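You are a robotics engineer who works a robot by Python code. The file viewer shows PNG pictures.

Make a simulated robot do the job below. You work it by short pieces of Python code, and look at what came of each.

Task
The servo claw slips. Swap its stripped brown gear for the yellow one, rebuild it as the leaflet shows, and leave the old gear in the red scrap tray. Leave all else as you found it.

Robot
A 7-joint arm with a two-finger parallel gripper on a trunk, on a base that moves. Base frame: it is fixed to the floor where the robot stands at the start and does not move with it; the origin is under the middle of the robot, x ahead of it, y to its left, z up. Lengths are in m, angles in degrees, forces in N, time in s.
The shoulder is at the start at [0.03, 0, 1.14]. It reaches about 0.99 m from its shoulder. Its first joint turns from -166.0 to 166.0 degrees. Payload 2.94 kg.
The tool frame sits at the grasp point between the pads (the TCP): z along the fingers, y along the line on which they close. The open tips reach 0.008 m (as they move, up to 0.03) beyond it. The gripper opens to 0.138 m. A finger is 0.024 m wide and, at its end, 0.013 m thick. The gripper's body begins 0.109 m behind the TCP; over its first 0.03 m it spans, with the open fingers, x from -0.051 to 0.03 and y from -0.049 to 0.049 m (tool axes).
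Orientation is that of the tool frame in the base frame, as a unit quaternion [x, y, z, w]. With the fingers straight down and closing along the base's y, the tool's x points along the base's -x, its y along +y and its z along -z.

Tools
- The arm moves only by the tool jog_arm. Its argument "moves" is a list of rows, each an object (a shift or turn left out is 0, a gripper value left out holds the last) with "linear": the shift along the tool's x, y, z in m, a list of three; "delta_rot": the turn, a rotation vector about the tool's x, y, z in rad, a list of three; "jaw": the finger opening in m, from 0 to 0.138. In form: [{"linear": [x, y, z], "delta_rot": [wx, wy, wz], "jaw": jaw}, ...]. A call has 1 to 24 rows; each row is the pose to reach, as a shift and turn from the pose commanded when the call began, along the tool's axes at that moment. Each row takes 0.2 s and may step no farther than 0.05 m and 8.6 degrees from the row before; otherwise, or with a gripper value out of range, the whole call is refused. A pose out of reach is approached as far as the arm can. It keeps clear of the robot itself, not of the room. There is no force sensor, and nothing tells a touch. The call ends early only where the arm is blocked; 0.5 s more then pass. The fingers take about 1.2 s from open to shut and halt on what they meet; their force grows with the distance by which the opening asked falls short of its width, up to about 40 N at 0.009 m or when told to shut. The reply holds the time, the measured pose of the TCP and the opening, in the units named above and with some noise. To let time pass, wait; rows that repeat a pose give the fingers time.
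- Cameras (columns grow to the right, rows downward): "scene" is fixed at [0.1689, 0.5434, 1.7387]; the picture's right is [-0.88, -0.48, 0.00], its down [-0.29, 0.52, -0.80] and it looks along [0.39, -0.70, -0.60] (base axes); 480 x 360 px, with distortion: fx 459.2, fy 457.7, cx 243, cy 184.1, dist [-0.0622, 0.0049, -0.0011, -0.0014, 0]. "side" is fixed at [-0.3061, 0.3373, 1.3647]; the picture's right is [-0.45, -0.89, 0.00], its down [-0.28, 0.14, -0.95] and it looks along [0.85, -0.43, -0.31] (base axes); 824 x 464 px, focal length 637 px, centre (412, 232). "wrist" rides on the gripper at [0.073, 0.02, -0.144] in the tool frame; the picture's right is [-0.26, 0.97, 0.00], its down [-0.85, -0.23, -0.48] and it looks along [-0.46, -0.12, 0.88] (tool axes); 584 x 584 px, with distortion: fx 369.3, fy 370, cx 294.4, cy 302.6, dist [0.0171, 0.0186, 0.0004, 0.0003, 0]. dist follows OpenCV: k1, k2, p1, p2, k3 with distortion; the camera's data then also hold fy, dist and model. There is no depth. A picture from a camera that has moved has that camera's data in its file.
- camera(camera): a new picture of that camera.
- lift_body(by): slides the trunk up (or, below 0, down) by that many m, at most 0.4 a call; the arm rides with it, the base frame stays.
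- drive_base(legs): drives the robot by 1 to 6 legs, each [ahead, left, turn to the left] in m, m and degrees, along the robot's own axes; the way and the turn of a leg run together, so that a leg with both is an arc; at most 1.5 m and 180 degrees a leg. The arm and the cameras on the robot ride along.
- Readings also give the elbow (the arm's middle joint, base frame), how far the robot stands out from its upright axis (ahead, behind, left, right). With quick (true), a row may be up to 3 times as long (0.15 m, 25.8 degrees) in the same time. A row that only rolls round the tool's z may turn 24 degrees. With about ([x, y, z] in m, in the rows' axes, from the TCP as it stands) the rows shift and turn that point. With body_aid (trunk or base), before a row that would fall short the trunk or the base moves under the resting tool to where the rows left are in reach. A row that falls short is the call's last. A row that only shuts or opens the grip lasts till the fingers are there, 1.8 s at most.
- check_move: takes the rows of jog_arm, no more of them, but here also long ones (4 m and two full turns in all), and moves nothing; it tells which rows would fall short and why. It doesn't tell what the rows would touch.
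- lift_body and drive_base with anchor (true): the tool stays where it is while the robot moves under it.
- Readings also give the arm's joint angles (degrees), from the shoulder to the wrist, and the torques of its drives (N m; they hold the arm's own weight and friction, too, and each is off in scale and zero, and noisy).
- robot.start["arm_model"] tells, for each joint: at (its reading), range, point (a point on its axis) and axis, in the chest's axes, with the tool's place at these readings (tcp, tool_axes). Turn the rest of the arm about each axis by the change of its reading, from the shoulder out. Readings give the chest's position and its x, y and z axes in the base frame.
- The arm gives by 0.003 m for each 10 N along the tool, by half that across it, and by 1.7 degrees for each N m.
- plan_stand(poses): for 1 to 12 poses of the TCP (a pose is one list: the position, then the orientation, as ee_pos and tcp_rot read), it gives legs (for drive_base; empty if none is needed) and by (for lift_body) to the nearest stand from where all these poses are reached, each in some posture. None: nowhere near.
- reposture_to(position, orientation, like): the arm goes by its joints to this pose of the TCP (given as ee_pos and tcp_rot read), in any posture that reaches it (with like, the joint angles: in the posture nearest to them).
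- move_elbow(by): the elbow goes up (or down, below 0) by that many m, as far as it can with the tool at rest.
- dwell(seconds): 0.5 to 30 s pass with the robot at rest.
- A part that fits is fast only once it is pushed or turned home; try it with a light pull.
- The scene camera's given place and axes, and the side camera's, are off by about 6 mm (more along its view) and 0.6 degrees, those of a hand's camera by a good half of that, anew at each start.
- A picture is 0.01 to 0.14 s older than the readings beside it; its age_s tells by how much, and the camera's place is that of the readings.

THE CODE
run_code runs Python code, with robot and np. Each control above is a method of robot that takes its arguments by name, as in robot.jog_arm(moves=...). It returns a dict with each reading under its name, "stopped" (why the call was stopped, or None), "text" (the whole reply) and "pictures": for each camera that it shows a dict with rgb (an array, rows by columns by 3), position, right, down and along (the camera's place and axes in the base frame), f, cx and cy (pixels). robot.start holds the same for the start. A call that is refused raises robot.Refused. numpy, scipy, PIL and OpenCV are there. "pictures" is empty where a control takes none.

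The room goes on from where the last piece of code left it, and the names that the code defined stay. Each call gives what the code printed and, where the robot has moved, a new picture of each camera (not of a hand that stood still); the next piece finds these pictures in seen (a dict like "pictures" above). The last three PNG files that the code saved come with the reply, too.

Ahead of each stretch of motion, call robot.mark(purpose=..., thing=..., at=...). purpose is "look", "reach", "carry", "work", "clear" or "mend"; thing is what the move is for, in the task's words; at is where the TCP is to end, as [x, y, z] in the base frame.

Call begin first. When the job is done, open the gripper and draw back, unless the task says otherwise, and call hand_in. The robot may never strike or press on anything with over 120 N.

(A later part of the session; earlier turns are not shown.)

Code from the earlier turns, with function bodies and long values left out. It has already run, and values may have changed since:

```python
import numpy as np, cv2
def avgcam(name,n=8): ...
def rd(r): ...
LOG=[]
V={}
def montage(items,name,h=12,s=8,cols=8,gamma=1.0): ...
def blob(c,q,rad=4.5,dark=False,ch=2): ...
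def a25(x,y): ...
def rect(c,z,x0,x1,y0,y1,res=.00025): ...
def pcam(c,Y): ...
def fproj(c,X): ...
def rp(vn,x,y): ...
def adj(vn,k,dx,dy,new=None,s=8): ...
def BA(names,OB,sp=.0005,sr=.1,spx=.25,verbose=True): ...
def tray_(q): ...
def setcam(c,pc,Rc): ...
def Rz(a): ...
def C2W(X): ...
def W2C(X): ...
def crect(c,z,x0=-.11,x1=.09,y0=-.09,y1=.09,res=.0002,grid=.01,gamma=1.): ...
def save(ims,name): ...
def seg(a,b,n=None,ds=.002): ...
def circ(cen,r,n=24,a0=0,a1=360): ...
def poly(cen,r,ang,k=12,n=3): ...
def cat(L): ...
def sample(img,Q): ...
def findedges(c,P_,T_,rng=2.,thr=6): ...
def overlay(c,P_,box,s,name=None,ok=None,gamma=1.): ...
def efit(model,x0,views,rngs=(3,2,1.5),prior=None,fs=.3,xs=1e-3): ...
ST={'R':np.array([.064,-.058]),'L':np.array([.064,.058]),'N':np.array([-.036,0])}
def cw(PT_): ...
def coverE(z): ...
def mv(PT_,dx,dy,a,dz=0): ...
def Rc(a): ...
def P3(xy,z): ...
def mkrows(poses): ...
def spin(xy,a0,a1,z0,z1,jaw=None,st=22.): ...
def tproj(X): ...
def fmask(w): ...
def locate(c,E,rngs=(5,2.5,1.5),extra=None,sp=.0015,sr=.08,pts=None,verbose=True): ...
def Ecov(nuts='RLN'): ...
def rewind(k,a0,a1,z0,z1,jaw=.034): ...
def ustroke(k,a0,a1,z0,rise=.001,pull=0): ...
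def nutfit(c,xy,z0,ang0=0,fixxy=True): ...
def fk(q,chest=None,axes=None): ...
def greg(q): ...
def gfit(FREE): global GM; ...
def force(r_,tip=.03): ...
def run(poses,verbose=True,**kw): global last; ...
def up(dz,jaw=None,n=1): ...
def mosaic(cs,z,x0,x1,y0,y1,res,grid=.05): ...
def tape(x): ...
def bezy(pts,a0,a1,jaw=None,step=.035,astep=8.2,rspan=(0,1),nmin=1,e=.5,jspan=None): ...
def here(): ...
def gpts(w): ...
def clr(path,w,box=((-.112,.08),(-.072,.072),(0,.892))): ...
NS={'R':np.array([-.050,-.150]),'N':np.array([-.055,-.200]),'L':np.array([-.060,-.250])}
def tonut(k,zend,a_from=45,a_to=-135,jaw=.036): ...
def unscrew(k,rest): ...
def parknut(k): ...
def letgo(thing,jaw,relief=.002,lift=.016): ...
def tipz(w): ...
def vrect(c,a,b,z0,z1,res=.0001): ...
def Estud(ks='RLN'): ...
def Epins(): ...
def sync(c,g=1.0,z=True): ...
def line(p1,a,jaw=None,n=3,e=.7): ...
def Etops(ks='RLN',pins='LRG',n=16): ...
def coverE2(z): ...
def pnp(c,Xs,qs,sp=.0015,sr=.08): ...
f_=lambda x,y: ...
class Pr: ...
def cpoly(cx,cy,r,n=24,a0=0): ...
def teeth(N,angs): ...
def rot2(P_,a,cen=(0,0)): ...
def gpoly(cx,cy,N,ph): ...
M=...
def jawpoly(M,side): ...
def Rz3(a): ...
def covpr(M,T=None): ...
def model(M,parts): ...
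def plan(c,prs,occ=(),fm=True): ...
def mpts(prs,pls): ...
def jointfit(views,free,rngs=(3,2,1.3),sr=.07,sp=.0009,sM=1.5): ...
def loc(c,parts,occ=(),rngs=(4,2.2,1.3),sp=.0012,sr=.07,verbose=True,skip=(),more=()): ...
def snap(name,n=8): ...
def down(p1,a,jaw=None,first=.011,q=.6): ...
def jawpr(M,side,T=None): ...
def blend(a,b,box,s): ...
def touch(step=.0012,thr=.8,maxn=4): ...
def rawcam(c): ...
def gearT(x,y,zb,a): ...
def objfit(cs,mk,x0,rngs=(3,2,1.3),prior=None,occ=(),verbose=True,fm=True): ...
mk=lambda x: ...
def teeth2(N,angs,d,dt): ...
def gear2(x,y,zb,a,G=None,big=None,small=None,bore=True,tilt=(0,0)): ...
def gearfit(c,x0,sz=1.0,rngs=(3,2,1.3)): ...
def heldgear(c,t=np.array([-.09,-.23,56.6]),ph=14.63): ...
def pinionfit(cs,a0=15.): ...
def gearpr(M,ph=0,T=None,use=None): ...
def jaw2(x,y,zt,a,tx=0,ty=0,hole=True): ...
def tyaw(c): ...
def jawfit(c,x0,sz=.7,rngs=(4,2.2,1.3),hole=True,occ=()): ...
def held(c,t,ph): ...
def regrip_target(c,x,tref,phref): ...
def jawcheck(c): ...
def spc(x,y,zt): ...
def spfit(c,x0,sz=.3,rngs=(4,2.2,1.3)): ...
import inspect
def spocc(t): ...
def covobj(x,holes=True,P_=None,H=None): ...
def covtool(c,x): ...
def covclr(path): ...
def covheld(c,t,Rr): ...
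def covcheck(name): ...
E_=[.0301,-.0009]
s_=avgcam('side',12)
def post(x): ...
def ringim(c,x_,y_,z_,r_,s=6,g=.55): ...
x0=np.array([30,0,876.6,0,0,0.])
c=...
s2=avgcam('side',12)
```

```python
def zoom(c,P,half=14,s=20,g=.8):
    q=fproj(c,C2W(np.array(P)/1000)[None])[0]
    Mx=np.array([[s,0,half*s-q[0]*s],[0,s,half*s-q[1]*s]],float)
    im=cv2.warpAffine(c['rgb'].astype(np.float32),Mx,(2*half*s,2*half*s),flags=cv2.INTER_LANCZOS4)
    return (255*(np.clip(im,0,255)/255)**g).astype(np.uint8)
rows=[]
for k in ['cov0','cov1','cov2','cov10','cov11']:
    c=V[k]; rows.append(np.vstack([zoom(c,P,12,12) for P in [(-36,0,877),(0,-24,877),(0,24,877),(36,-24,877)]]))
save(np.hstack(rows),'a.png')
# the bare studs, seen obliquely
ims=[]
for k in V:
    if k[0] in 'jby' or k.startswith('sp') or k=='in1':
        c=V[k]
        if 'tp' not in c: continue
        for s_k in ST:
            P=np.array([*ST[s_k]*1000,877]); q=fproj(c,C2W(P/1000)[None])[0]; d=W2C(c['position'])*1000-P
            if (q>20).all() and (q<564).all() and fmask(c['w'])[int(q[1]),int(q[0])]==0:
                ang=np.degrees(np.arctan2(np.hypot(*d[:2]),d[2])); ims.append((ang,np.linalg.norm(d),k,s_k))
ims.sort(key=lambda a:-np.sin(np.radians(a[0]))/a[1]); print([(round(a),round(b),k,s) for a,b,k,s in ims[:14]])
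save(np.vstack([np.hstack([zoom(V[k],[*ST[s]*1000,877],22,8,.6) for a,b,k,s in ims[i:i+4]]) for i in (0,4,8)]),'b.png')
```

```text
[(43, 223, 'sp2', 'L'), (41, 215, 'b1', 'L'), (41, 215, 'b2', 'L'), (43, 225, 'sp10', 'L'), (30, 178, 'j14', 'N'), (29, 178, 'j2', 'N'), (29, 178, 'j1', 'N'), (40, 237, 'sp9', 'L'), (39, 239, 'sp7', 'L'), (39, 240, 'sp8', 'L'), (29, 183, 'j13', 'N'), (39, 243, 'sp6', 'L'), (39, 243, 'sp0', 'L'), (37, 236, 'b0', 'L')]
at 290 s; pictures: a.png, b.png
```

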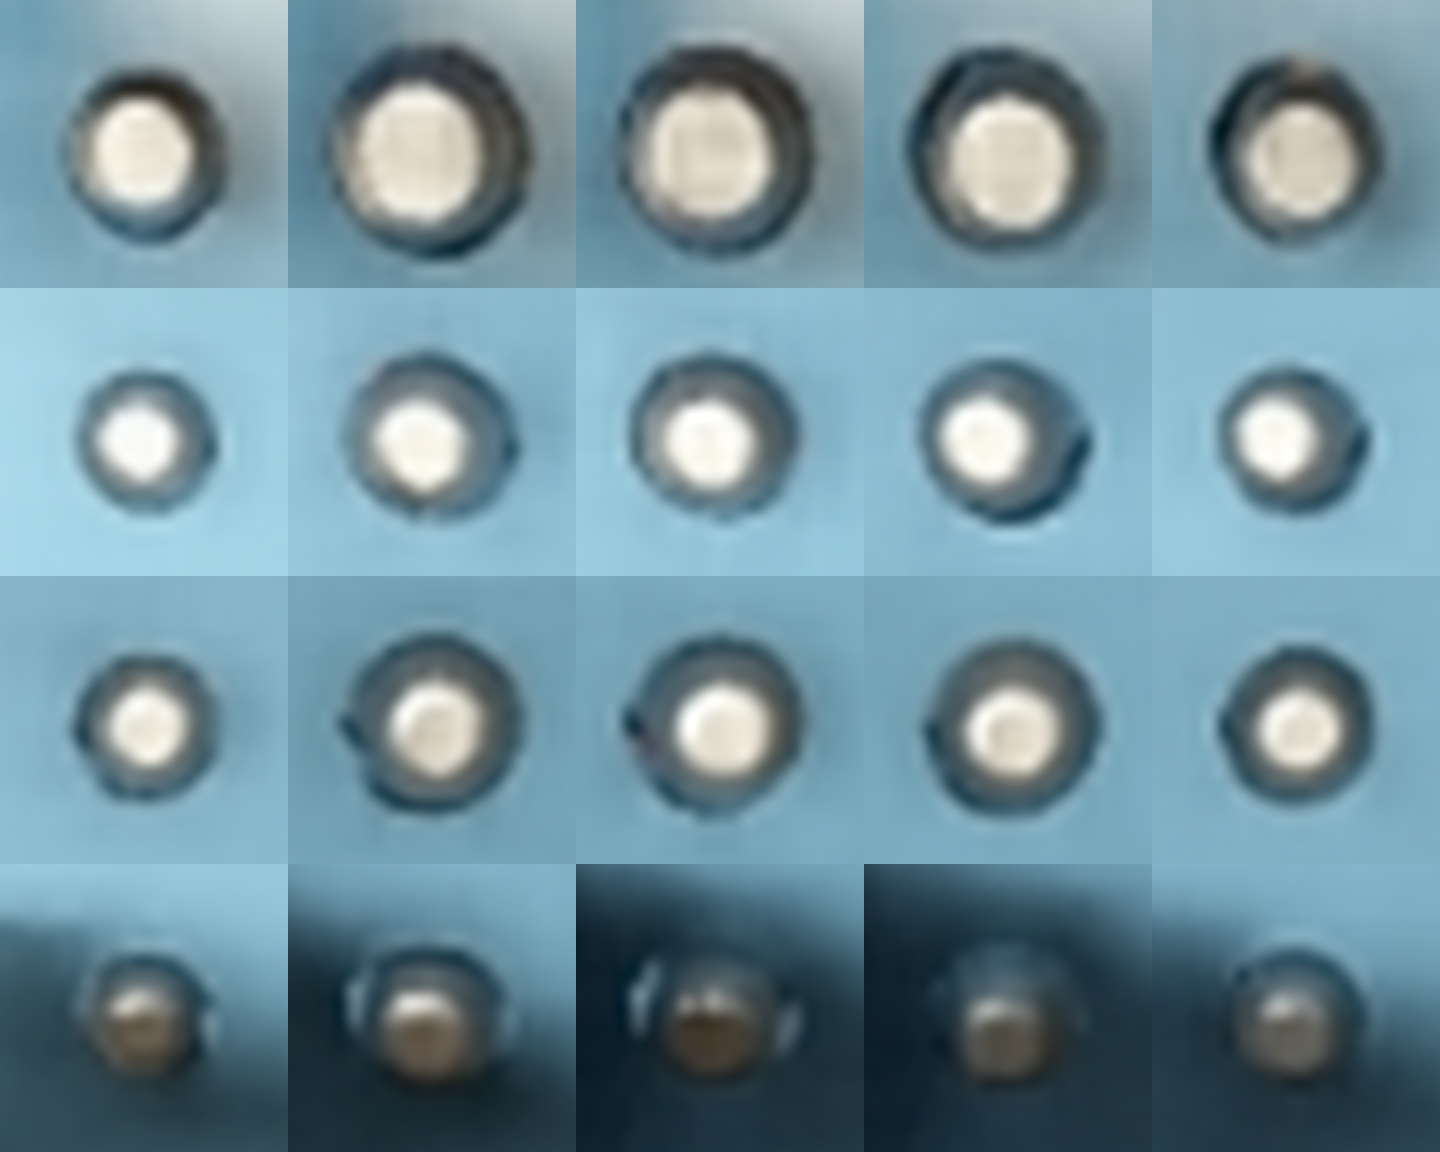

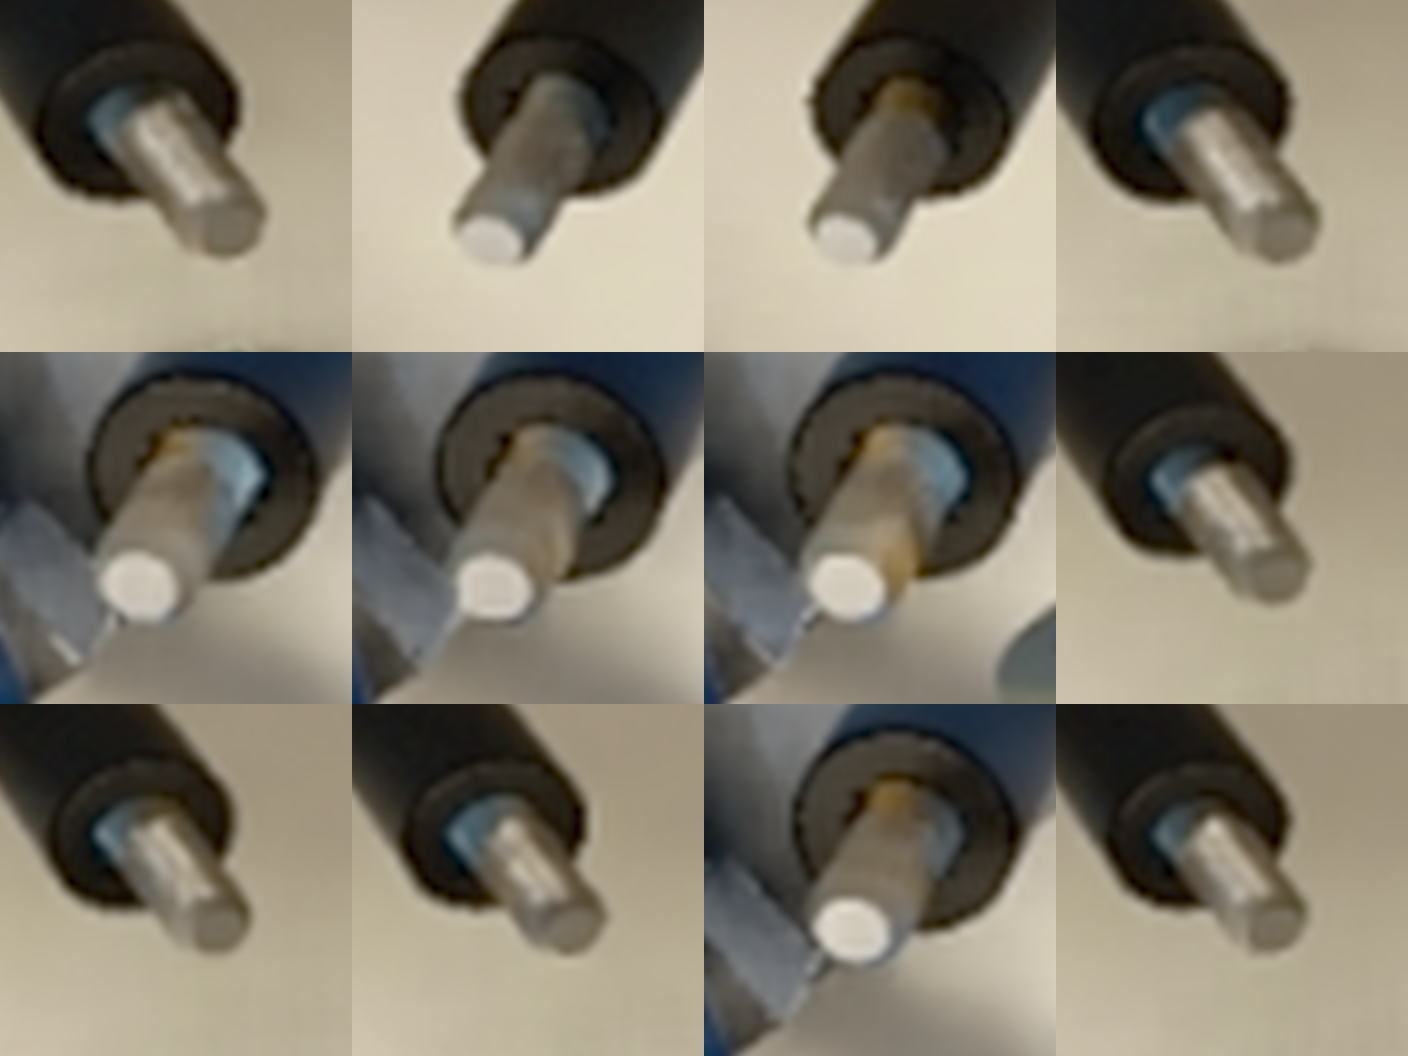

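```python
from scipy.ndimage import map_coordinates
def circ(c,P,r0,sgn,rng=.7,ch=None):
    """fit a circle at height P[2] (mm) by radial gradient; sgn=+1: brighter outside"""
    im=c['rgb'].astype(float); im=im.mean(2) if ch is None else im@ch
    cx,cy=P[:2]; r=r0
    for it in range(4):
        th=np.linspace(0,2*np.pi,36,endpoint=False); rr=np.linspace(r-rng,r+rng,29)
        X=np.stack([cx+rr[None]*np.cos(th)[:,None],cy+rr[None]*np.sin(th)[:,None],np.full((36,29),P[2])],-1)
        q=fproj(c,np.array([C2W(p/1000) for p in X.reshape(-1,3)]))
        I=map_coordinates(im,[q[:,1],q[:,0]],order=3).reshape(36,29)
        g=np.gradient(I,axis=1)*sgn; g=np.clip(g-.4*g.max(1,keepdims=True),0,None)+1e-9
        re=(g*rr).sum(1)/g.sum(1); w=np.sqrt(np.clip(g.max(1),0,np.median(g.max(1))))
        A=np.c_[np.cos(th),np.sin(th),np.ones(36)]
        s=np.linalg.lstsq(A*w[:,None],re*w,rcond=None)[0]; cx+=s[0];cy+=s[1];r=s[2]
    return np.array([cx,cy,r])
zt={'cov0':(876.8,.2),'cov1':(876.8,.2),'cov2':(876.8,.2),'cov10':(877.4,1.25),'cov11':(877.4,1.25)}
for k in zt:
    c=V[k]; out=k.ljust(6)
    for P,zp,rp,rh in [((-36,0),884.3,2.1,3.6),((0,-24),879.3,1.7,3.3),((0,24),879.3,1.7,3.3)]:
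        zh=zt[k][0]+(30-P[0])*np.radians(zt[k][1])
        a=circ(c,[*P,zp],rp,-1); b=circ(c,[*P,zh],rh,1,ch=np.array([-.5,.3,1.]))
        out+=' | top %s hole %s'%(np.round(a-[*P,0],2),np.round(b-[*P,0],2))
    print(out)
for k in ['sp0','sp2','sp10','sp11','j14','j1','j2','j13']:
    c=V[k]; print(k,np.round(circ(c,[-36,0,884.3],2.1,-1)-[-36,0,0],2),np.round(circ(c,[0,24,879.3],1.7,-1)-[0,24,0],2),np.round(circ(c,[0,-24,879.3],1.7,-1)-[0,-24,0],2), np.round(W2C(c['position'])*1000))
```

```text
cov0   | top [-0.01  0.5   2.02] hole [ 0.51 -0.09  3.51] | top [-0.15  0.08  1.73] hole [ 0.51 -0.08  3.46] | top [-0.17  0.04  1.68] hole [0.44 0.03 3.42]
cov1   | top [-0.21  0.34  2.05] hole [ 0.25 -0.18  3.53] | top [-0.28  0.01  1.66] hole [ 0.28 -0.15  3.43] | top [-0.29  0.    1.64] hole [0.23 0.   3.44]
cov2   | top [-0.16  0.37  2.02] hole [ 0.2  -0.24  3.52] | top [-0.26  0.03  1.67] hole [ 0.15 -0.32  3.42] | top [-0.2  -0.03  1.66] hole [ 0.18 -0.23  3.43]
cov10  | top [0.28 0.74 2.02] hole [0.15 0.04 3.45] | top [-0.51 -0.42  1.64] hole [ 0.07 -0.04  3.41] | top [-0.08  0.01  1.64] hole [0.12 0.06 3.42]
cov11  | top [0.27 0.65 2.04] hole [0.2  0.02 3.46] | top [-0.54 -0.45  1.68] hole [ 0.12 -0.07  3.4 ] | top [-0.12 -0.01  1.66] hole [ 0.06 -0.01  3.41]
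sp0 [-0.34  0.29  2.03] [-0.4   0.05  1.59] [-0.    0.06  2.81] [ -76.   -3. 1066.]
sp2 [-0.43  0.37  2.05] [ 0.06 -0.53  2.09] [ 0.11 -0.04  2.6 ] [ -74.   -3. 1041.]
sp10 [0.1  0.66 2.02] [-0.21 -0.08  1.64] [-0.26 -0.03  2.69] [ -75.   -4. 1042.]
sp11 [0.27 0.74 2.05] [-0.17  0.07  1.66] [-0.53 -0.46  1.61] [ -72.   -5. 1084.]
j14 [0.1  0.28 2.03] [-0.07 -0.37  1.62] [ 0.27 -0.52  1.67] [  -3.  -81. 1032.]
j1 [-0.02  0.21  1.99] [-0.05 -0.19  1.59] [-0.09 -0.83  1.59] [  -2.  -80. 1032.]
j2 [-0.01  0.33  1.99] [-0.06 -0.13  1.62] [-0.06 -0.76  1.62] [  -2.  -80. 1032.]
j13 [ 0.1  -0.2   1.99] [-0.08 -0.37  1.58] [-0.47 -1.34  1.64] [  -3.  -81. 1038.]
at 290 s; pictures: none, as the robot has not moved
```

```python
import copy
def partshift(c,names,parts,occ=()):
    prs=model(M,parts); sel=[p for p in prs if p.name in names]; oth=[p for p in prs if p.name not in names]+list(occ)
    base=[(p.T) for p in sel]
    def mk(x):
        out=[]
        for p,T in zip(sel,base):
            q=copy.copy(p); R0,t0=T if T is not None else (np.eye(3),np.zeros(3))
            q.T=(Rz(x[2])@R0,Rz(x[2])@t0+[x[0],x[1],0]); out.append(q)
        return out
    x,med,n=objfit([c],mk,[0.01,0.01,0.01],rngs=(2,1.3),occ=oth,verbose=False,prior=lambda x:np.array(x)/3)
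    return '%s %s n%d %.2f'%(names[0],np.round(x,2),n,med)
for k,parts,cov in [('cov0',['jaw','brown','sp'],1),('cov2',['jaw','brown','sp'],1),('sp0',['jaw','brown','sp'],0),('sp2',['jaw','brown','sp'],0),('j1',['jaw','brown'],0),('j14',['jaw','brown'],0),('sp6',['jaw','brown'],0),('sp7',['jaw','brown'],0),('sp8',['jaw','brown'],0),('sp10',['jaw','brown'],0),('sp11',['jaw','brown','sp'],0),('cov10',['jaw','brown','sp'],1),('cov11',['jaw','brown','sp'],1)]:
    c=V[k]; occ=covobj([30,0,877,0],False)[:1] if cov else []
    o=[]
    for nm in (['base'],['mid','win'],['jawL'],['jawR']):
        try: o.append(partshift(c,nm,parts,occ))
        except Exception as e: o.append(nm[0]+' -')
    print(k.ljust(6),' | '.join(o),'| stud',np.round(circ(c,[-36,0,884.3],2.1,-1)-[-36,0,0],2)[:2])
```

```text
cov0   base [-0.    0.11  0.09] n54 0.06 | mid [-0.09 -0.07  0.07] n83 0.06 | jawL [0.17 0.   0.26] n28 0.09 | jawR [0.16 0.12 0.16] n83 0.10 | stud [-0.01  0.5 ]
cov2   base [ 0.03  0.17 -0.05] n51 0.07 | mid [-0.17 -0.08  0.01] n57 0.06 | jawL [ 0.2  -0.02  0.09] n23 0.08 | jawR [ 0.01  0.01 -0.01] n68 0.13 | stud [-0.16  0.37]
sp0    base [0.   0.23 0.01] n45 0.07 | mid [ 0.03 -0.05  0.05] n85 0.07 | jawL [ 0.15 -0.02  0.15] n65 0.16 | jawR [ 0.01 -0.04 -0.1 ] n72 0.08 | stud [-0.34  0.29]
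sp2    base [ 0.    0.1  -0.07] n48 0.05 | mid [-0.02 -0.05  0.08] n80 0.08 | jawL [0.09 0.03 0.15] n67 0.13 | jawR [ 0.02 -0.11 -0.13] n66 0.10 | stud [-0.43  0.37]
j1     base [ 0.09 -0.   -0.17] n7 0.09 | mid [-0.01  0.06 -0.05] n70 0.07 | jawL [0.18 0.14 0.16] n70 0.07 | jawR [-0.2  -0.26  0.46] n104 0.17 | stud [-0.02  0.21]
j14    base [-0.01 -0.   -0.04] n7 0.09 | mid [-0.01 -0.01  0.07] n74 0.05 | jawL [0.06 0.02 0.19] n74 0.10 | jawR [ 0.43  0.39 -0.67] n44 0.21 | stud [0.1  0.28]
sp6    base [ 0.    0.36 -0.22] n48 0.21 | mid [-0.06 -0.02  0.04] n89 0.08 | jawL [0.31 0.03 0.32] n69 0.13 | jawR [-0.08 -0.08 -0.04] n60 0.07 | stud [0.16 0.61]
sp7    base [ 0.    0.31 -0.2 ] n48 0.10 | mid [-0.06 -0.03  0.04] n88 0.06 | jawL [ 0.23 -0.01  0.21] n70 0.08 | jawR [-0.33  0.26  0.38] n63 0.08 | stud [0.13 0.6 ]
sp8    base [ 0.    0.2  -0.15] n47 0.07 | mid [-0.04 -0.07  0.06] n86 0.06 | jawL [0.17 0.03 0.19] n67 0.08 | jawR [-0.37 -0.37 -0.38] n65 0.08 | stud [0.27 0.68]
sp10   base [ 0.    0.39 -0.27] n48 0.07 | mid [-0.   -0.01  0.01] n77 0.07 | jawL [0.2  0.   0.14] n68 0.09 | jawR [-0.24 -0.09 -0.09] n58 0.07 | stud [0.1  0.66]
sp11   base [ 0.    0.31 -0.12] n47 0.21 | mid [-0.01 -0.    0.02] n97 0.08 | jawL [0.25 0.03 0.24] n51 0.15 | jawR [-0.12  0.    0.09] n96 0.09 | stud [0.27 0.74]
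cov10  base [ 0.49  0.38 -0.14] n50 0.20 | mid [-0.07  0.02 -0.08] n57 0.17 | jawL [0.2  0.01 0.29] n28 0.13 | jawR [-0.12 -0.02  0.09] n72 0.11 | stud [0.28 0.74]
cov11  base [-1.    0.4  -0.06] n78 0.11 | mid [ 0.03  0.02 -0.04] n77 0.08 | jawL [ 0.25 -0.03  0.77] n35 0.31 | jawR [-0.03 -0.04  0.08] n75 0.07 | stud [0.27 0.65]
at 290 s; pictures: none, as the robot has not moved
```

```python
h=here(); N_=[-.0357,.0004]
path=bezy([h,[.0,0,.94],[*N_,.94],[*N_,.9265]],0,0,.012,step=.018)+[(P3(N_,.9245),Rc(0),.012),(P3(N_,.9245),Rc(0),.012)]
print(len(path),[np.round(W2C(p[0])*1000) for p in path])
robot.mark(purpose='work',thing='light-blue cover',at=[float(a) for a in P3(N_,.9125)])
r=run(path)
c=snap('cov12'); loc(c,['jaw','brown','sp'],occ=lambda c:covobj([30,0,877,0],False)[:1])
save(cv2.resize(c['rgb'][180:380,200:400],None,fx=4,fy=4,interpolation=cv2.INTER_CUBIC),'a.png')
```

```text
7 [array([ 20.,  -1., 934.]), array([  4.,  -0., 937.]), array([-14.,   0., 937.]), array([-29.,   0., 934.]), array([-36.,   0., 926.]), array([-36.,   0., 924.]), array([-36.,   0., 924.])]
#124 t 291.3 cmd [-35.7   0.4 924.5] err [-3.1 -0.1 -0.1] rerr [ 0.29 -0.21  0.1 ] w 0.0121 F [-0.1  0.2 -0. ] M [0.02 0.02 0.05] q3,7 20.5 51.1 
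  loc n 176 med 0.208 vs reading [ 0.9   0.07 -0.14] [-0.11 -0.08 -0.11] 
  tool [-37.83  -0.4  923.55] vs cmd [-2.13 -0.8  -0.95] rot [ 0.   -0.18  0.04]
at 291 s; pictures: scene, wrist, side, a.png
```

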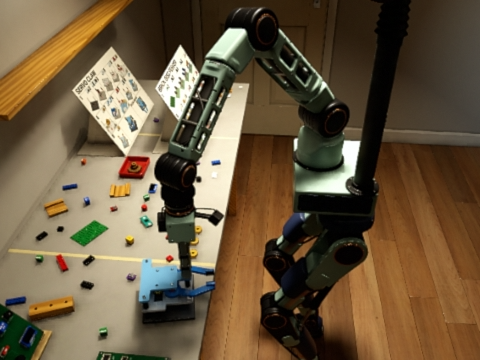

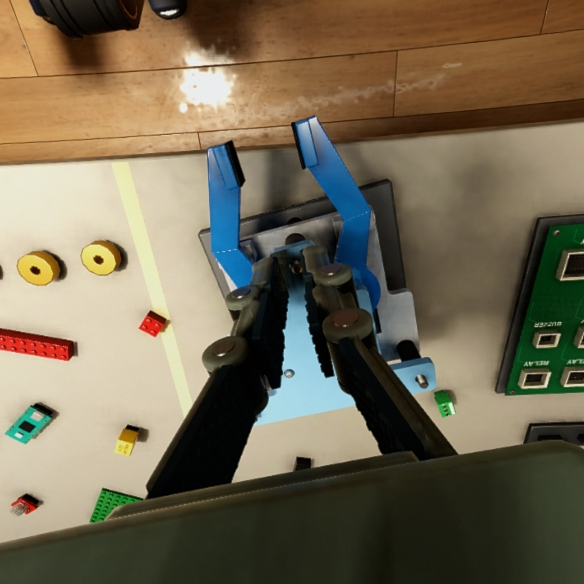

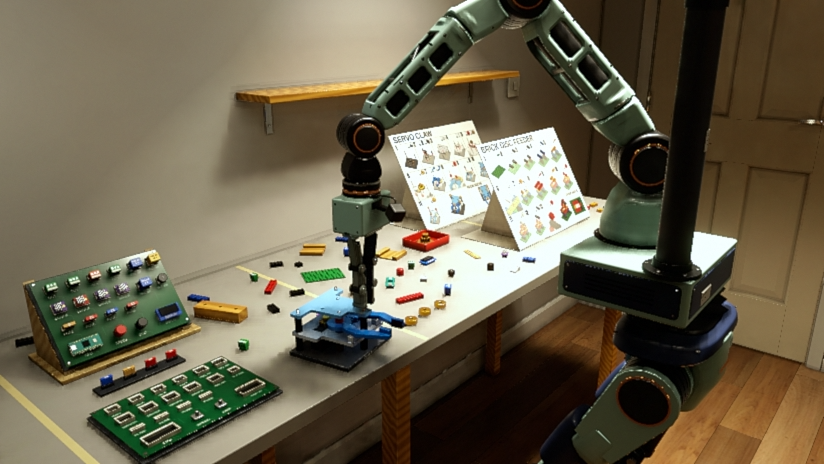

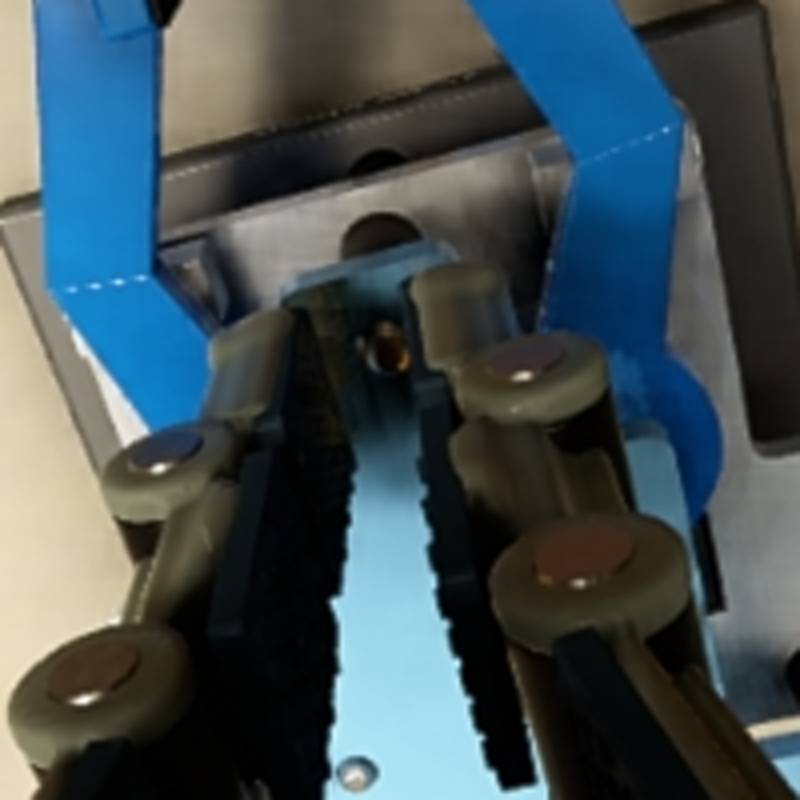

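```python
N_=[-.0335,.0011]
r=run([(P3(N_,z),Rc(0),None) for z in (.920,.917,.915,.9135,.912,.911,.911)])
c=snap('cov13'); loc(c,['jaw','brown','sp'],occ=lambda c:covobj([30,0,877,0],False)[:1])
x0=np.array([30,0,877,0,0,0.5])
x,med,n=objfit([c],covobj,x0,rngs=(3,2,1.3),prior=lambda x:(x[4:6]-x0[4:6])/2.)
overlay(c,np.vstack([c['oE'][0],c['E'][0]]),(180,100,460,440),3,'a.png',np.r_[c['ook'],c['ok']])
s3=avgcam('side',12); save(np.hstack([cv2.resize(s['rgb'][285:370,285:400],None,fx=7,fy=7,interpolation=cv2.INTER_CUBIC) for s in (s2,s3)]),'b.png')
```

```text
#125 t 292.8 cmd [-33.5   1.1 911. ] err [-2.2  0.4  1.3] rerr [ 0.18 -0.18  0.1 ] w 0.0119 F [-0.1 -0.1 -0.6] M [0.05 0.02 0.06] q3,7 19.9 51.4 
  loc n 172 med 0.206 vs reading [-0.2  -0.81 -0.33] [-0.12 -0.09 -0.12] 
  tool [-34.96   2.39 910.75] vs cmd [-1.46  1.29 -0.25] rot [-0.04 -0.17  0.11]
  obj [ 28.84   1.9  877.38   1.34   0.09   1.  ] n 13 med 0.042
at 293 s; pictures: scene, wrist, side, a.png, b.png
```

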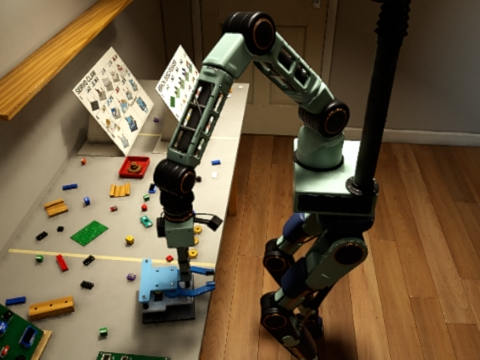

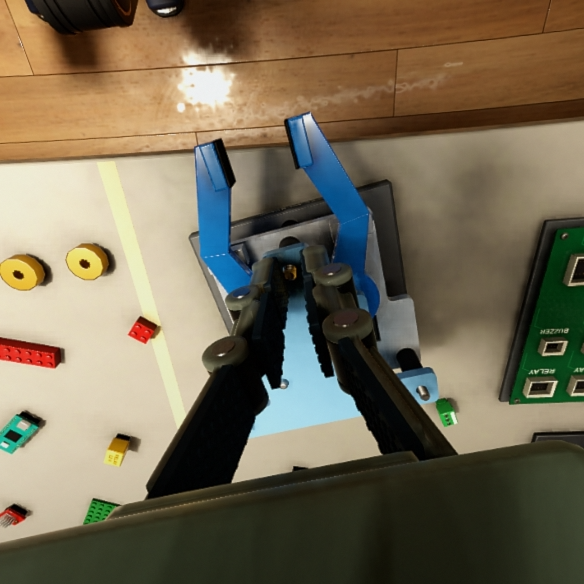

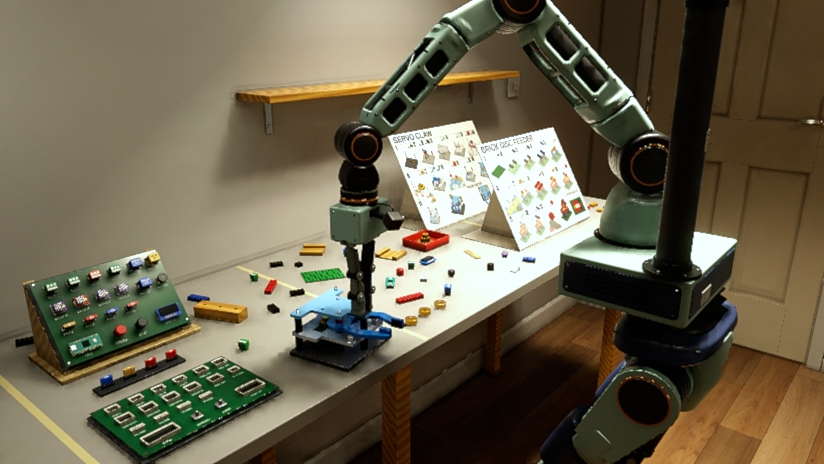

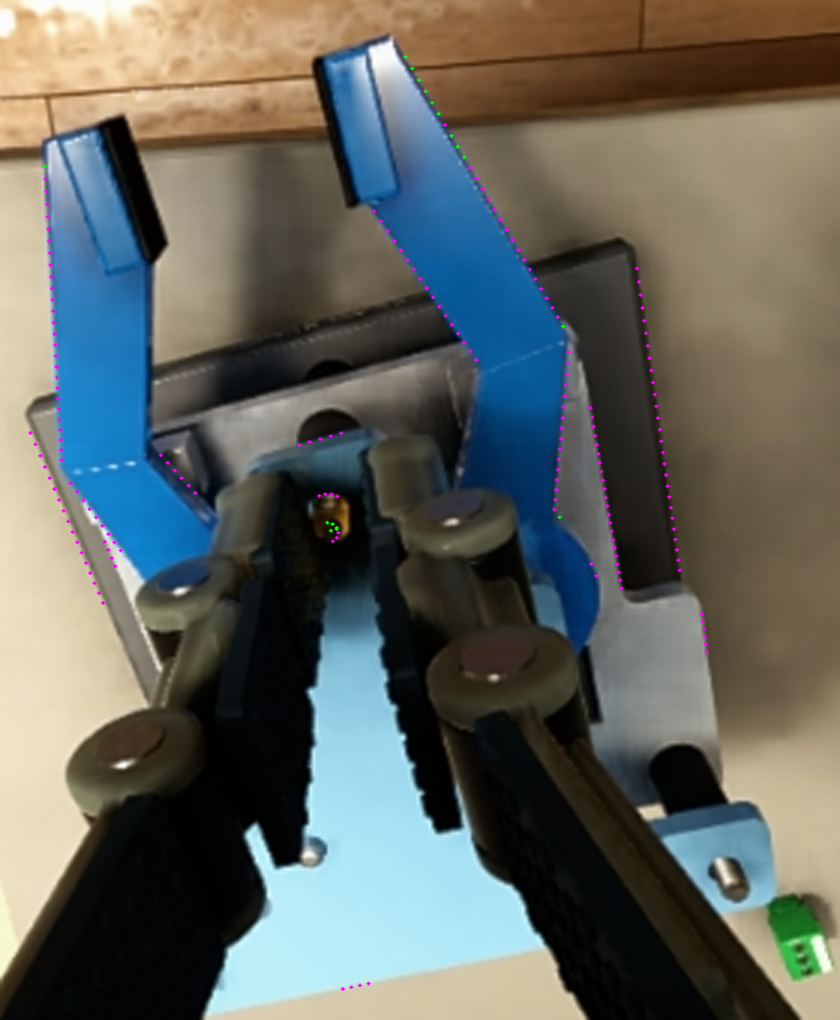

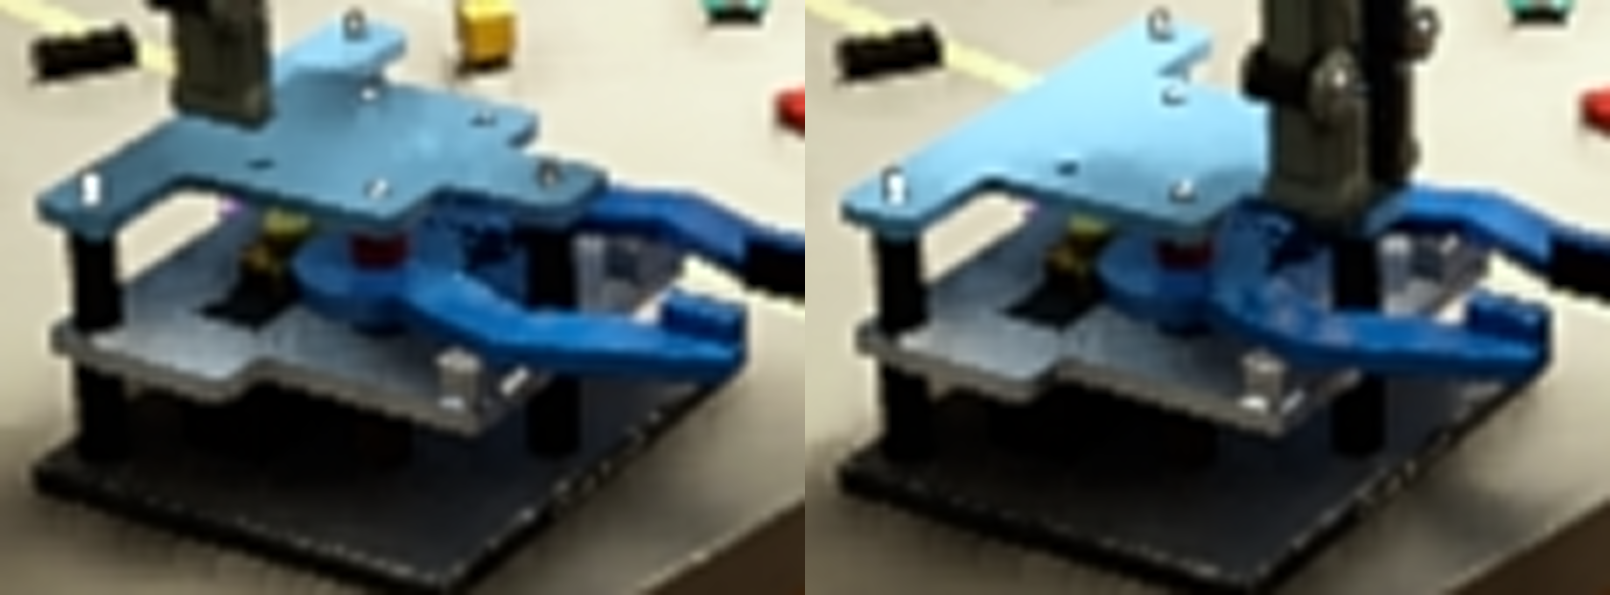

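```python
r=run([(P3(N_,z),Rc(0),None) for z in (.9095,.908,.908)])
c=snap('cov14'); loc(c,['jaw','brown','sp'],occ=lambda c:covobj([30,0,877,0],False)[:1])
s4=avgcam('side',12); save(np.hstack([cv2.resize(s['rgb'][295:335,325:385],None,fx=9,fy=9,interpolation=cv2.INTER_CUBIC) for s in (s2,s3,s4)]),'b.png')
```

```text
#126 t 293.5 cmd [-33.5   1.1 908. ] err [-2.4  0.   4. ] rerr [ 0.29 -0.21  0.1 ] w 0.0119 F [-0.3  0.6  5.6] M [-0.    0.05  0.06] q3,7 19.9 51.4 
  loc n 173 med 0.22 vs reading [ 0.52 -0.81 -0.59] [-0.13 -0.1  -0.13] 
  tool [-35.18   2.06 910.68] vs cmd [-1.68  0.96  2.68] rot [-0.02 -0.34  0.09]
at 294 s; pictures: scene, wrist, side, b.png
```

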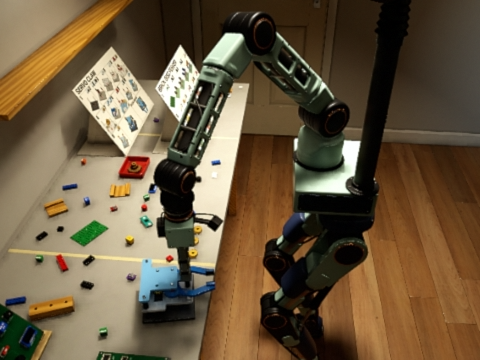

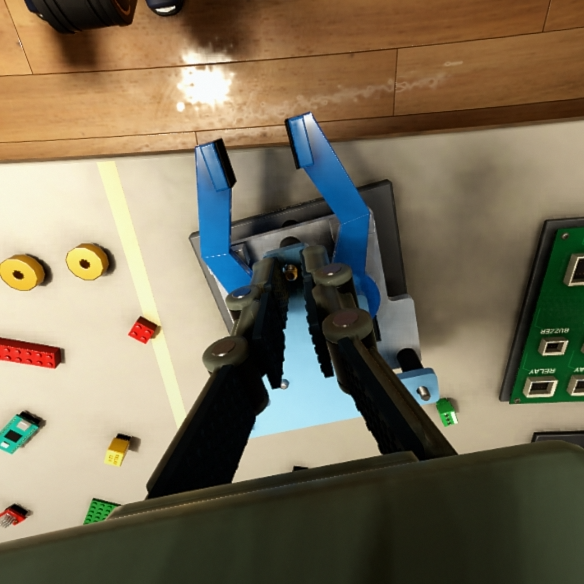

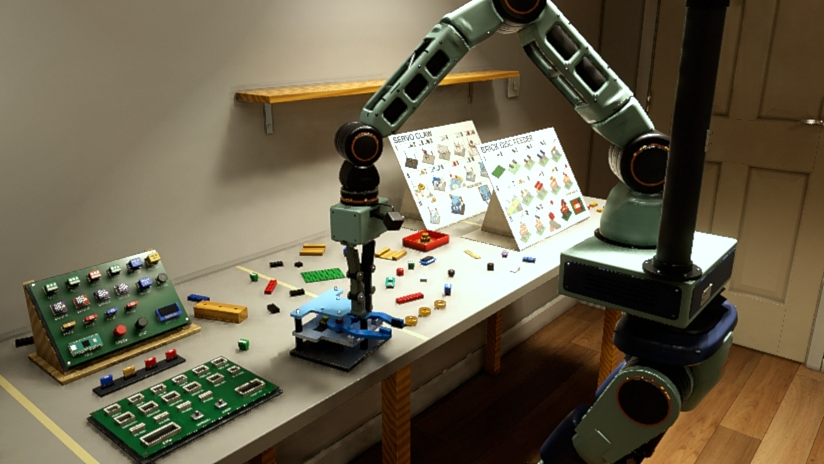

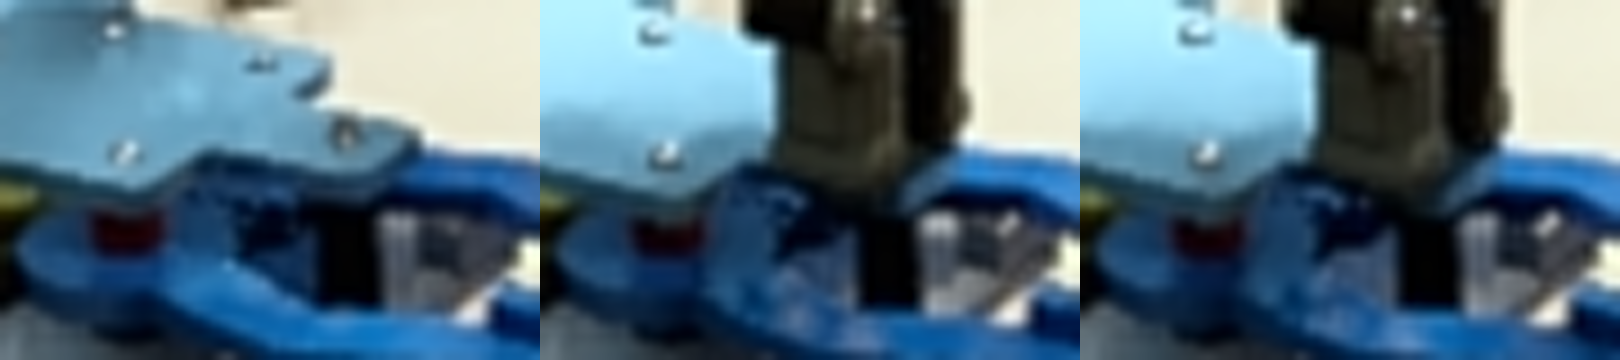

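```python
def yawof(R): return tyaw({'tR':R})
for i,l in enumerate(LOG[:62]):
    F_,M_=force(l['r'])
    print(i+1,np.round(W2C(l['cp'])*1000,1),'q7',l['r']['joint angles'][6],'ez',round((l['p']-l['cp'])[2]*1000,1),'w',l['r']['width'],F_,M_)
print(NS)
save(np.vstack([np.hstack([cv2.resize(V[k]['rgb'][200:360,210:370],None,fx=2.4,fy=2.4,interpolation=cv2.INTER_CUBIC) for k in ks]) for ks in (['nR_t5','setR','nN0','nN_t1'],['nN_t5','setN','nL_t5','setL'])]),'a.png')
```

```text
1 [ 171.6 -836.1 1085.8] q7 -46.0 ez 1.2 w 0.1379 [0.2 0.2 0. ] [-0.05  0.04  0.04]
2 [   0.5 -375.2  950. ] q7 -1.7 ez 1.7 w 0.1379 [ 0.2 -0.1 -0.4] [-0.04 -0.01  0.03]
3 [ 58.3 -23.7 965. ] q7 38.5 ez 0.5 w 0.1379 [ 0.2 -0.2 -0. ] [-0.03  0.02 -0.04]
4 [ 67.  -51.6 955. ] q7 88.6 ez -1.0 w 0.0844 [-0.   0.1  0.2] [ 0.04 -0.   -0.05]
5 [ 69.4 -58.8 938. ] q7 139.5 ez -0.8 w 0.0444 [-0.4 -0.3 -0.2] [ 0.07 -0.01 -0.01]
6 [ 64.  -58.  909.6] q7 153.7 ez 2.7 w 0.0376 [-1.6  1.   6.7] [ 0.03 -0.02  0.  ]
7 [ 64. -58. 915.] q7 154.1 ez -0.1 w 0.026 [-2.2  0.3 -6.2] [ 0.06 -0.03 -0.03]
8 [ 64. -58. 915.] q7 141.1 ez -0.1 w 0.026 [-2.3  0.3 -7.4] [ 0.04  0.   -0.14]
9 [ 64.  -58.  915.5] q7 -162.4 ez 0.5 w 0.026 [-3.3  1.8 -6.2] [-0.01  0.02 -0.02]
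10 [ 64. -58. 915.] q7 153.4 ez 0.2 w 0.0341 [0.2 0.  0. ] [-0.02  0.04 -0.01]
11 [ 64.  -58.  917.2] q7 -162.0 ez -2.0 w 0.0261 [-1.3  0.4 -3.3] [ 0.04 -0.06  0.04]
12 [ 64.  -58.  915.5] q7 153.6 ez 0.0 w 0.0336 [-0.   0.   0.3] [ 0.05  0.02 -0.01]
13 [ 64.  -58.  917.8] q7 -161.8 ez -0.3 w 0.0257 [ 0.2 -0.6 -2.4] [-0.04 -0.02 -0.03]
14 [ 64.  -58.  919.3] q7 -161.8 ez -1.8 w 0.0257 [-0.4 -1.8 -5.7] [ 0.04 -0.02  0.09]
15 [ 64.  -58.  916.3] q7 153.9 ez -0.6 w 0.0338 [ 0.1 -0.1  0.9] [ 0.04  0.04 -0.01]
16 [ 64.  -58.  919.8] q7 -161.5 ez -2.5 w 0.0258 [-1.4 -0.4 -7.6] [ 0.01 -0.06 -0.04]
17 [ 64.  -58.  917.3] q7 155.5 ez 0.2 w 0.0336 [ 0.4 -0.1 -0.5] [ 0.03 -0.02  0.03]
18 [ 64.  -58.  920.5] q7 -161.8 ez 1.7 w 0.026 [ 0.2  0.4 -1.1] [-0.02 -0.04  0.03]
19 [ -19.8 -125.6  941.6] q7 -71.6 ez -0.2 w 0.026 [ 0.4 -0.3 -1.7] [ 0.01 -0.03 -0.04]
20 [ -50.  -150.   831.5] q7 4.7 ez 1.1 w 0.026 [ 0.2  0.3 -0.5] [-0.01  0.05  0.03]
21 [ -50. -150.  830.] q7 4.7 ez 0.6 w 0.026 [-0.4 -0.  -0.7] [ 0.06 -0.    0.05]
22 [ -50.  -150.   828.5] q7 4.7 ez 1.8 w 0.026 [-0.3 -0.1  4.8] [-0.02  0.06  0.04]
23 [ -50.  -150.   846.5] q7 3.6 ez -0.9 w 0.0358 [0.  0.  1.7] [0.01 0.04 0.03]
24 [-36.  -0. 915.] q7 163.2 ez 0.1 w 0.0358 [-0.5 -0.1 -0.7] [ 0.05 -0.04  0.03]
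25 [-36.   -0.  916.3] q7 -147.4 ez 0.1 w 0.026 [-0.9  0.1 -2.8] [-0.01  0.02  0.01]
26 [-36.   -0.  915.3] q7 162.3 ez 0.4 w 0.0336 [ 0.4  0.5 -0.5] [0.04 0.02 0.04]
27 [-36.   -0.  916.3] q7 -146.5 ez 0.3 w 0.0259 [-1.1  0.4 -2.8] [-0.01 -0.05  0.11]
28 [-36.   -0.  916.3] q7 162.5 ez 0.6 w 0.0335 [ 0.2 -0.1  0.3] [0.03 0.06 0.01]
29 [-36.   -0.  917.3] q7 -146.4 ez -0.1 w 0.0259 [-0.7  0.6 -0.4] [-0.05 -0.04 -0.06]
30 [-36.   -0.  917.3] q7 162.1 ez 0.0 w 0.0334 [ 0.2  0.  -0. ] [ 0.01 -0.02  0.01]
31 [-36.   -0.  918.3] q7 -146.8 ez 0.7 w 0.026 [0.1 2.2 0.2] [-0.04 -0.05  0.05]
32 [-36.   -0.  918.3] q7 162.8 ez 0.8 w 0.0336 [-0.3  0.2  0.1] [-0.   -0.03  0.13]
33 [-36.   -0.  921.5] q7 -146.7 ez -0.8 w 0.0259 [0.1 0.2 0.1] [-0.04 -0.    0.07]
34 [-36.   -0.  925.5] q7 -146.7 ez -0.4 w 0.0259 [ 0.5 -0.2  0.2] [-0.03  0.04 -0.01]
35 [ -55.  -200.   829.8] q7 -3.5 ez 0.2 w 0.0259 [-0.6 -0.4  7.1] [0.02 0.08 0.05]
36 [ -55.  -200.   847.8] q7 -4.8 ez -0.6 w 0.0355 [ 0.3  0.3 -0.2] [ 0.01 -0.02 -0.01]
37 [ 64.   58.  915.5] q7 164.9 ez 0.7 w 0.0355 [ 0.4  0.3 -1.2] [-0.03 -0.03 -0.05]
38 [ 64.   58.  916.3] q7 -160.6 ez 0.0 w 0.0261 [-0.8 -1.1 -0.1] [ 0.02 -0.05 -0.07]
39 [ 64.   58.  915.3] q7 164.6 ez 0.4 w 0.0336 [ 0.3 -0.2  0.1] [0.03 0.04 0.09]
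40 [ 64.   58.  916.3] q7 -160.4 ez -0.1 w 0.026 [ 0.4 -0.5  0.1] [-0.01 -0.03  0.02]
41 [ 64.   58.  916.3] q7 165.1 ez 0.4 w 0.0337 [-0.1 -0.1  0.7] [-0.01 -0.    0.  ]
42 [ 64.   58.  917.3] q7 -160.5 ez 0.5 w 0.026 [-0.2 -0.   0.5] [-0.01 -0.02  0.02]
43 [ 64.   58.  917.3] q7 165.5 ez -0.4 w 0.0339 [ 0.  -0.1 -0.1] [ 0.02  0.05 -0.01]
44 [ 64.   58.  918.3] q7 -160.2 ez -0.4 w 0.0264 [-1. -0.  0.] [-0.   -0.03  0.03]
45 [ 64.   58.  918.3] q7 166.0 ez 1.4 w 0.0339 [-0.2  0.2  0.1] [ 0.    0.04 -0.04]
46 [ 64.   58.  921.5] q7 -160.5 ez 1.1 w 0.0261 [ 0.2  0.3 -0.4] [ 0.01 -0.04  0.1 ]
47 [ 64.   58.  925.5] q7 -160.4 ez 0.1 w 0.0261 [ 0.   0.2 -1. ] [-0.01 -0.05  0.06]
48 [ -68.  -249.   831.8] q7 -10.0 ez -0.2 w 0.0261 [-0.9  0.1  9.3] [-0.02  0.08 -0.  ]
49 [ -68.  -249.   849.8] q7 -11.4 ez -0.6 w 0.0356 [ 0.3  0.2 -1.2] [-0.04 -0.01 -0.02]
50 [ 30.   0. 945.] q7 43.2 ez 0.6 w 0.0862 [ 0.5 -0.2 -0.3] [-0.01  0.01 -0.01]
51 [ 30.    0.  903.7] q7 44.7 ez -0.8 w 0.0819 [ 0.1  0.4 -1.4] [-0.01 -0.02  0.  ]
52 [ 30.3   0.  905.4] q7 44.7 ez -0.9 w 0.072 [ 0.1  0.6 -0.9] [-0.03 -0.   -0.02]
53 [ 30.3   0.  912.4] q7 44.5 ez 0.9 w 0.072 [-0.4  0.3 -1.8] [-0.05 -0.09 -0.02]
54 [ 30.3   0.  929.4] q7 44.2 ez -1.4 w 0.072 [ 0.2  0.2 -1.2] [-0.01 -0.03  0.01]
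55 [ 156.  -146.   831.5] q7 25.1 ez 0.4 w 0.072 [-0.1 -0.1 -0.8] [ 0.03 -0.03 -0.01]
56 [ 156. -146.  830.] q7 25.0 ez 0.6 w 0.072 [-0.5 -0.2  0.3] [ 0.03 -0.    0.06]
57 [ 156.  -146.   828.5] q7 25.0 ez 0.5 w 0.072 [-0.2 -0.1 -0.1] [0.01 0.02 0.05]
58 [ 156. -146.  827.] q7 25.1 ez 1.1 w 0.072 [-0.1  0.4  0.1] [0.05 0.   0.02]
59 [ 156.  -146.   825.5] q7 25.0 ez 2.6 w 0.072 [-0.6 -0.1  3.6] [-0.02 -0.03 -0.11]
60 [ 156.  -146.   839.5] q7 25.0 ez -0.4 w 0.0833 [ 0.3  0.2 -0.5] [0.01 0.   0.03]
61 [ 85. -45. 945.] q7 37.1 ez 0.3 w 0.0833 [-0.1 -0.2  0.3] [-0.01 -0.01 -0.01]
62 [  0. -24. 924.] q7 45.0 ez 0.0 w 0.0268 [-0.   0.2 -1.1] [-0.01 -0.05  0.01]
{'R': array([-0.05, -0.15]), 'N': array([-0.055, -0.2  ]), 'L': array([-0.068, -0.249])}
at 294 s; pictures: a.png
```

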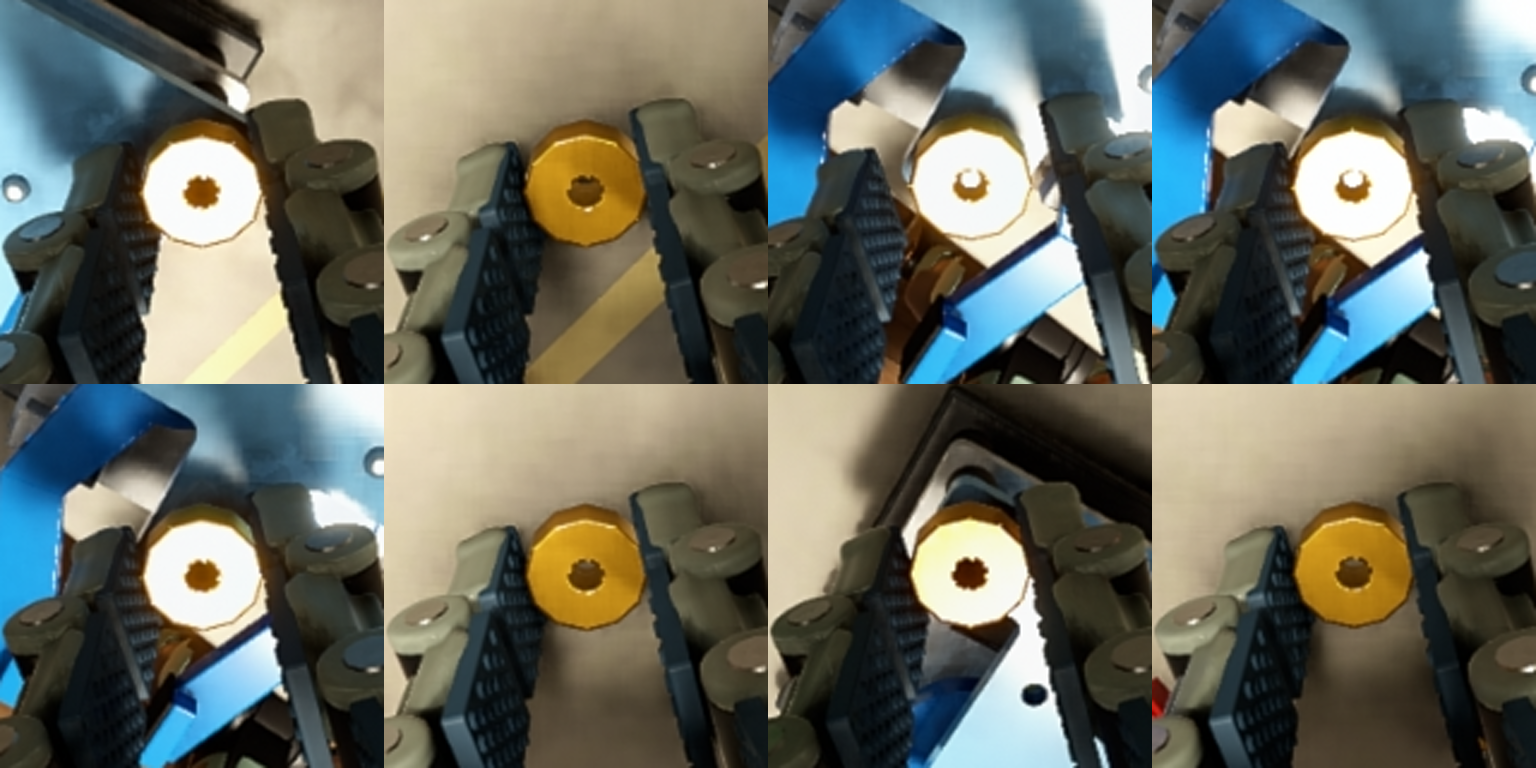

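```python
def ngon(x,y,r_,ph,n=12): 
    a=np.radians(ph+15+np.arange(n)*360/n); return np.c_[x+r_*np.cos(a),y+r_*np.sin(a)]
RN=12.9
def nutobj(x,r_=None):
    r_=RN if r_ is None else r_
    return [Pr(ngon(x[0],x[1],r_,x[3]),x[2]-.3,x[2],name='nut',topall=True,bot=False,ds=1.2,trim=.8)]
for k,xy in [('setR',NS['R']),('setN',NS['N']),('setL',NS['L'])]:
    c=V[k]
    if 'tp' not in c: rawcam(c)
    p=W2C(c['tp']+c['tR']@np.array([0,0,.027]))*1000
    x,med,n=objfit([c],lambda x:nutobj(x,x[4]),[p[0],p[1],805.7,45,12.9],rngs=(3,2,1.3),prior=lambda x:np.array([(x[2]-805.7)/.1]),fm=False)
    print(k,np.round(c['tR'].T@(C2W(x[:3]/1000)-c['tp'])*1000,2),np.round(W2C(c['tp'])*1000,1))
    overlay(c,c['oE'][0],(240,230,350,330),8,'a.png',c['ook'])
c=V['nN0']; loc(c,['jaw','brown','sp','cover','nN','nL'])
x,med,n=objfit([c],lambda x:nutobj(x,x[4]),[-36,0,888,-135,12.9],rngs=(3,2,1.3),prior=lambda x:np.array([(x[2]-888)/.1]),fm=False)
overlay(c,c['oE'][0],(240,230,350,330),8,'b.png',c['ook'])
```

```text
obj [ -52.66 -150.22  805.7    45.27   12.54] n 45 med 0.071
setR [ 0.17 -0.03 24.38] [ -52.5 -150.1  830.1]
  obj [ -55.91 -199.92  805.7    45.58   12.52] n 48 med 0.071
setN [-0.44 -0.08 25.79] [ -56.3 -200.2  831.5]
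  obj [ -69.48 -248.32  805.7    45.12   12.46] n 48 med 0.077
setL [ 0.02 -0.05 25.96] [ -69.6 -248.2  831.7]
  loc n 331 med 0.172 vs reading [0.35 0.9  0.72] [ 0.02  0.04 -0.01] 
  tool [-36.55  -0.12 914.27] vs cmd [-0.55 -0.12 -0.73] rot [ 0.24  0.01 -0.13]
  obj [ -35.87    0.15  888.   -134.56   12.37] n 48 med 0.15
at 294 s; pictures: a.png, b.png
```

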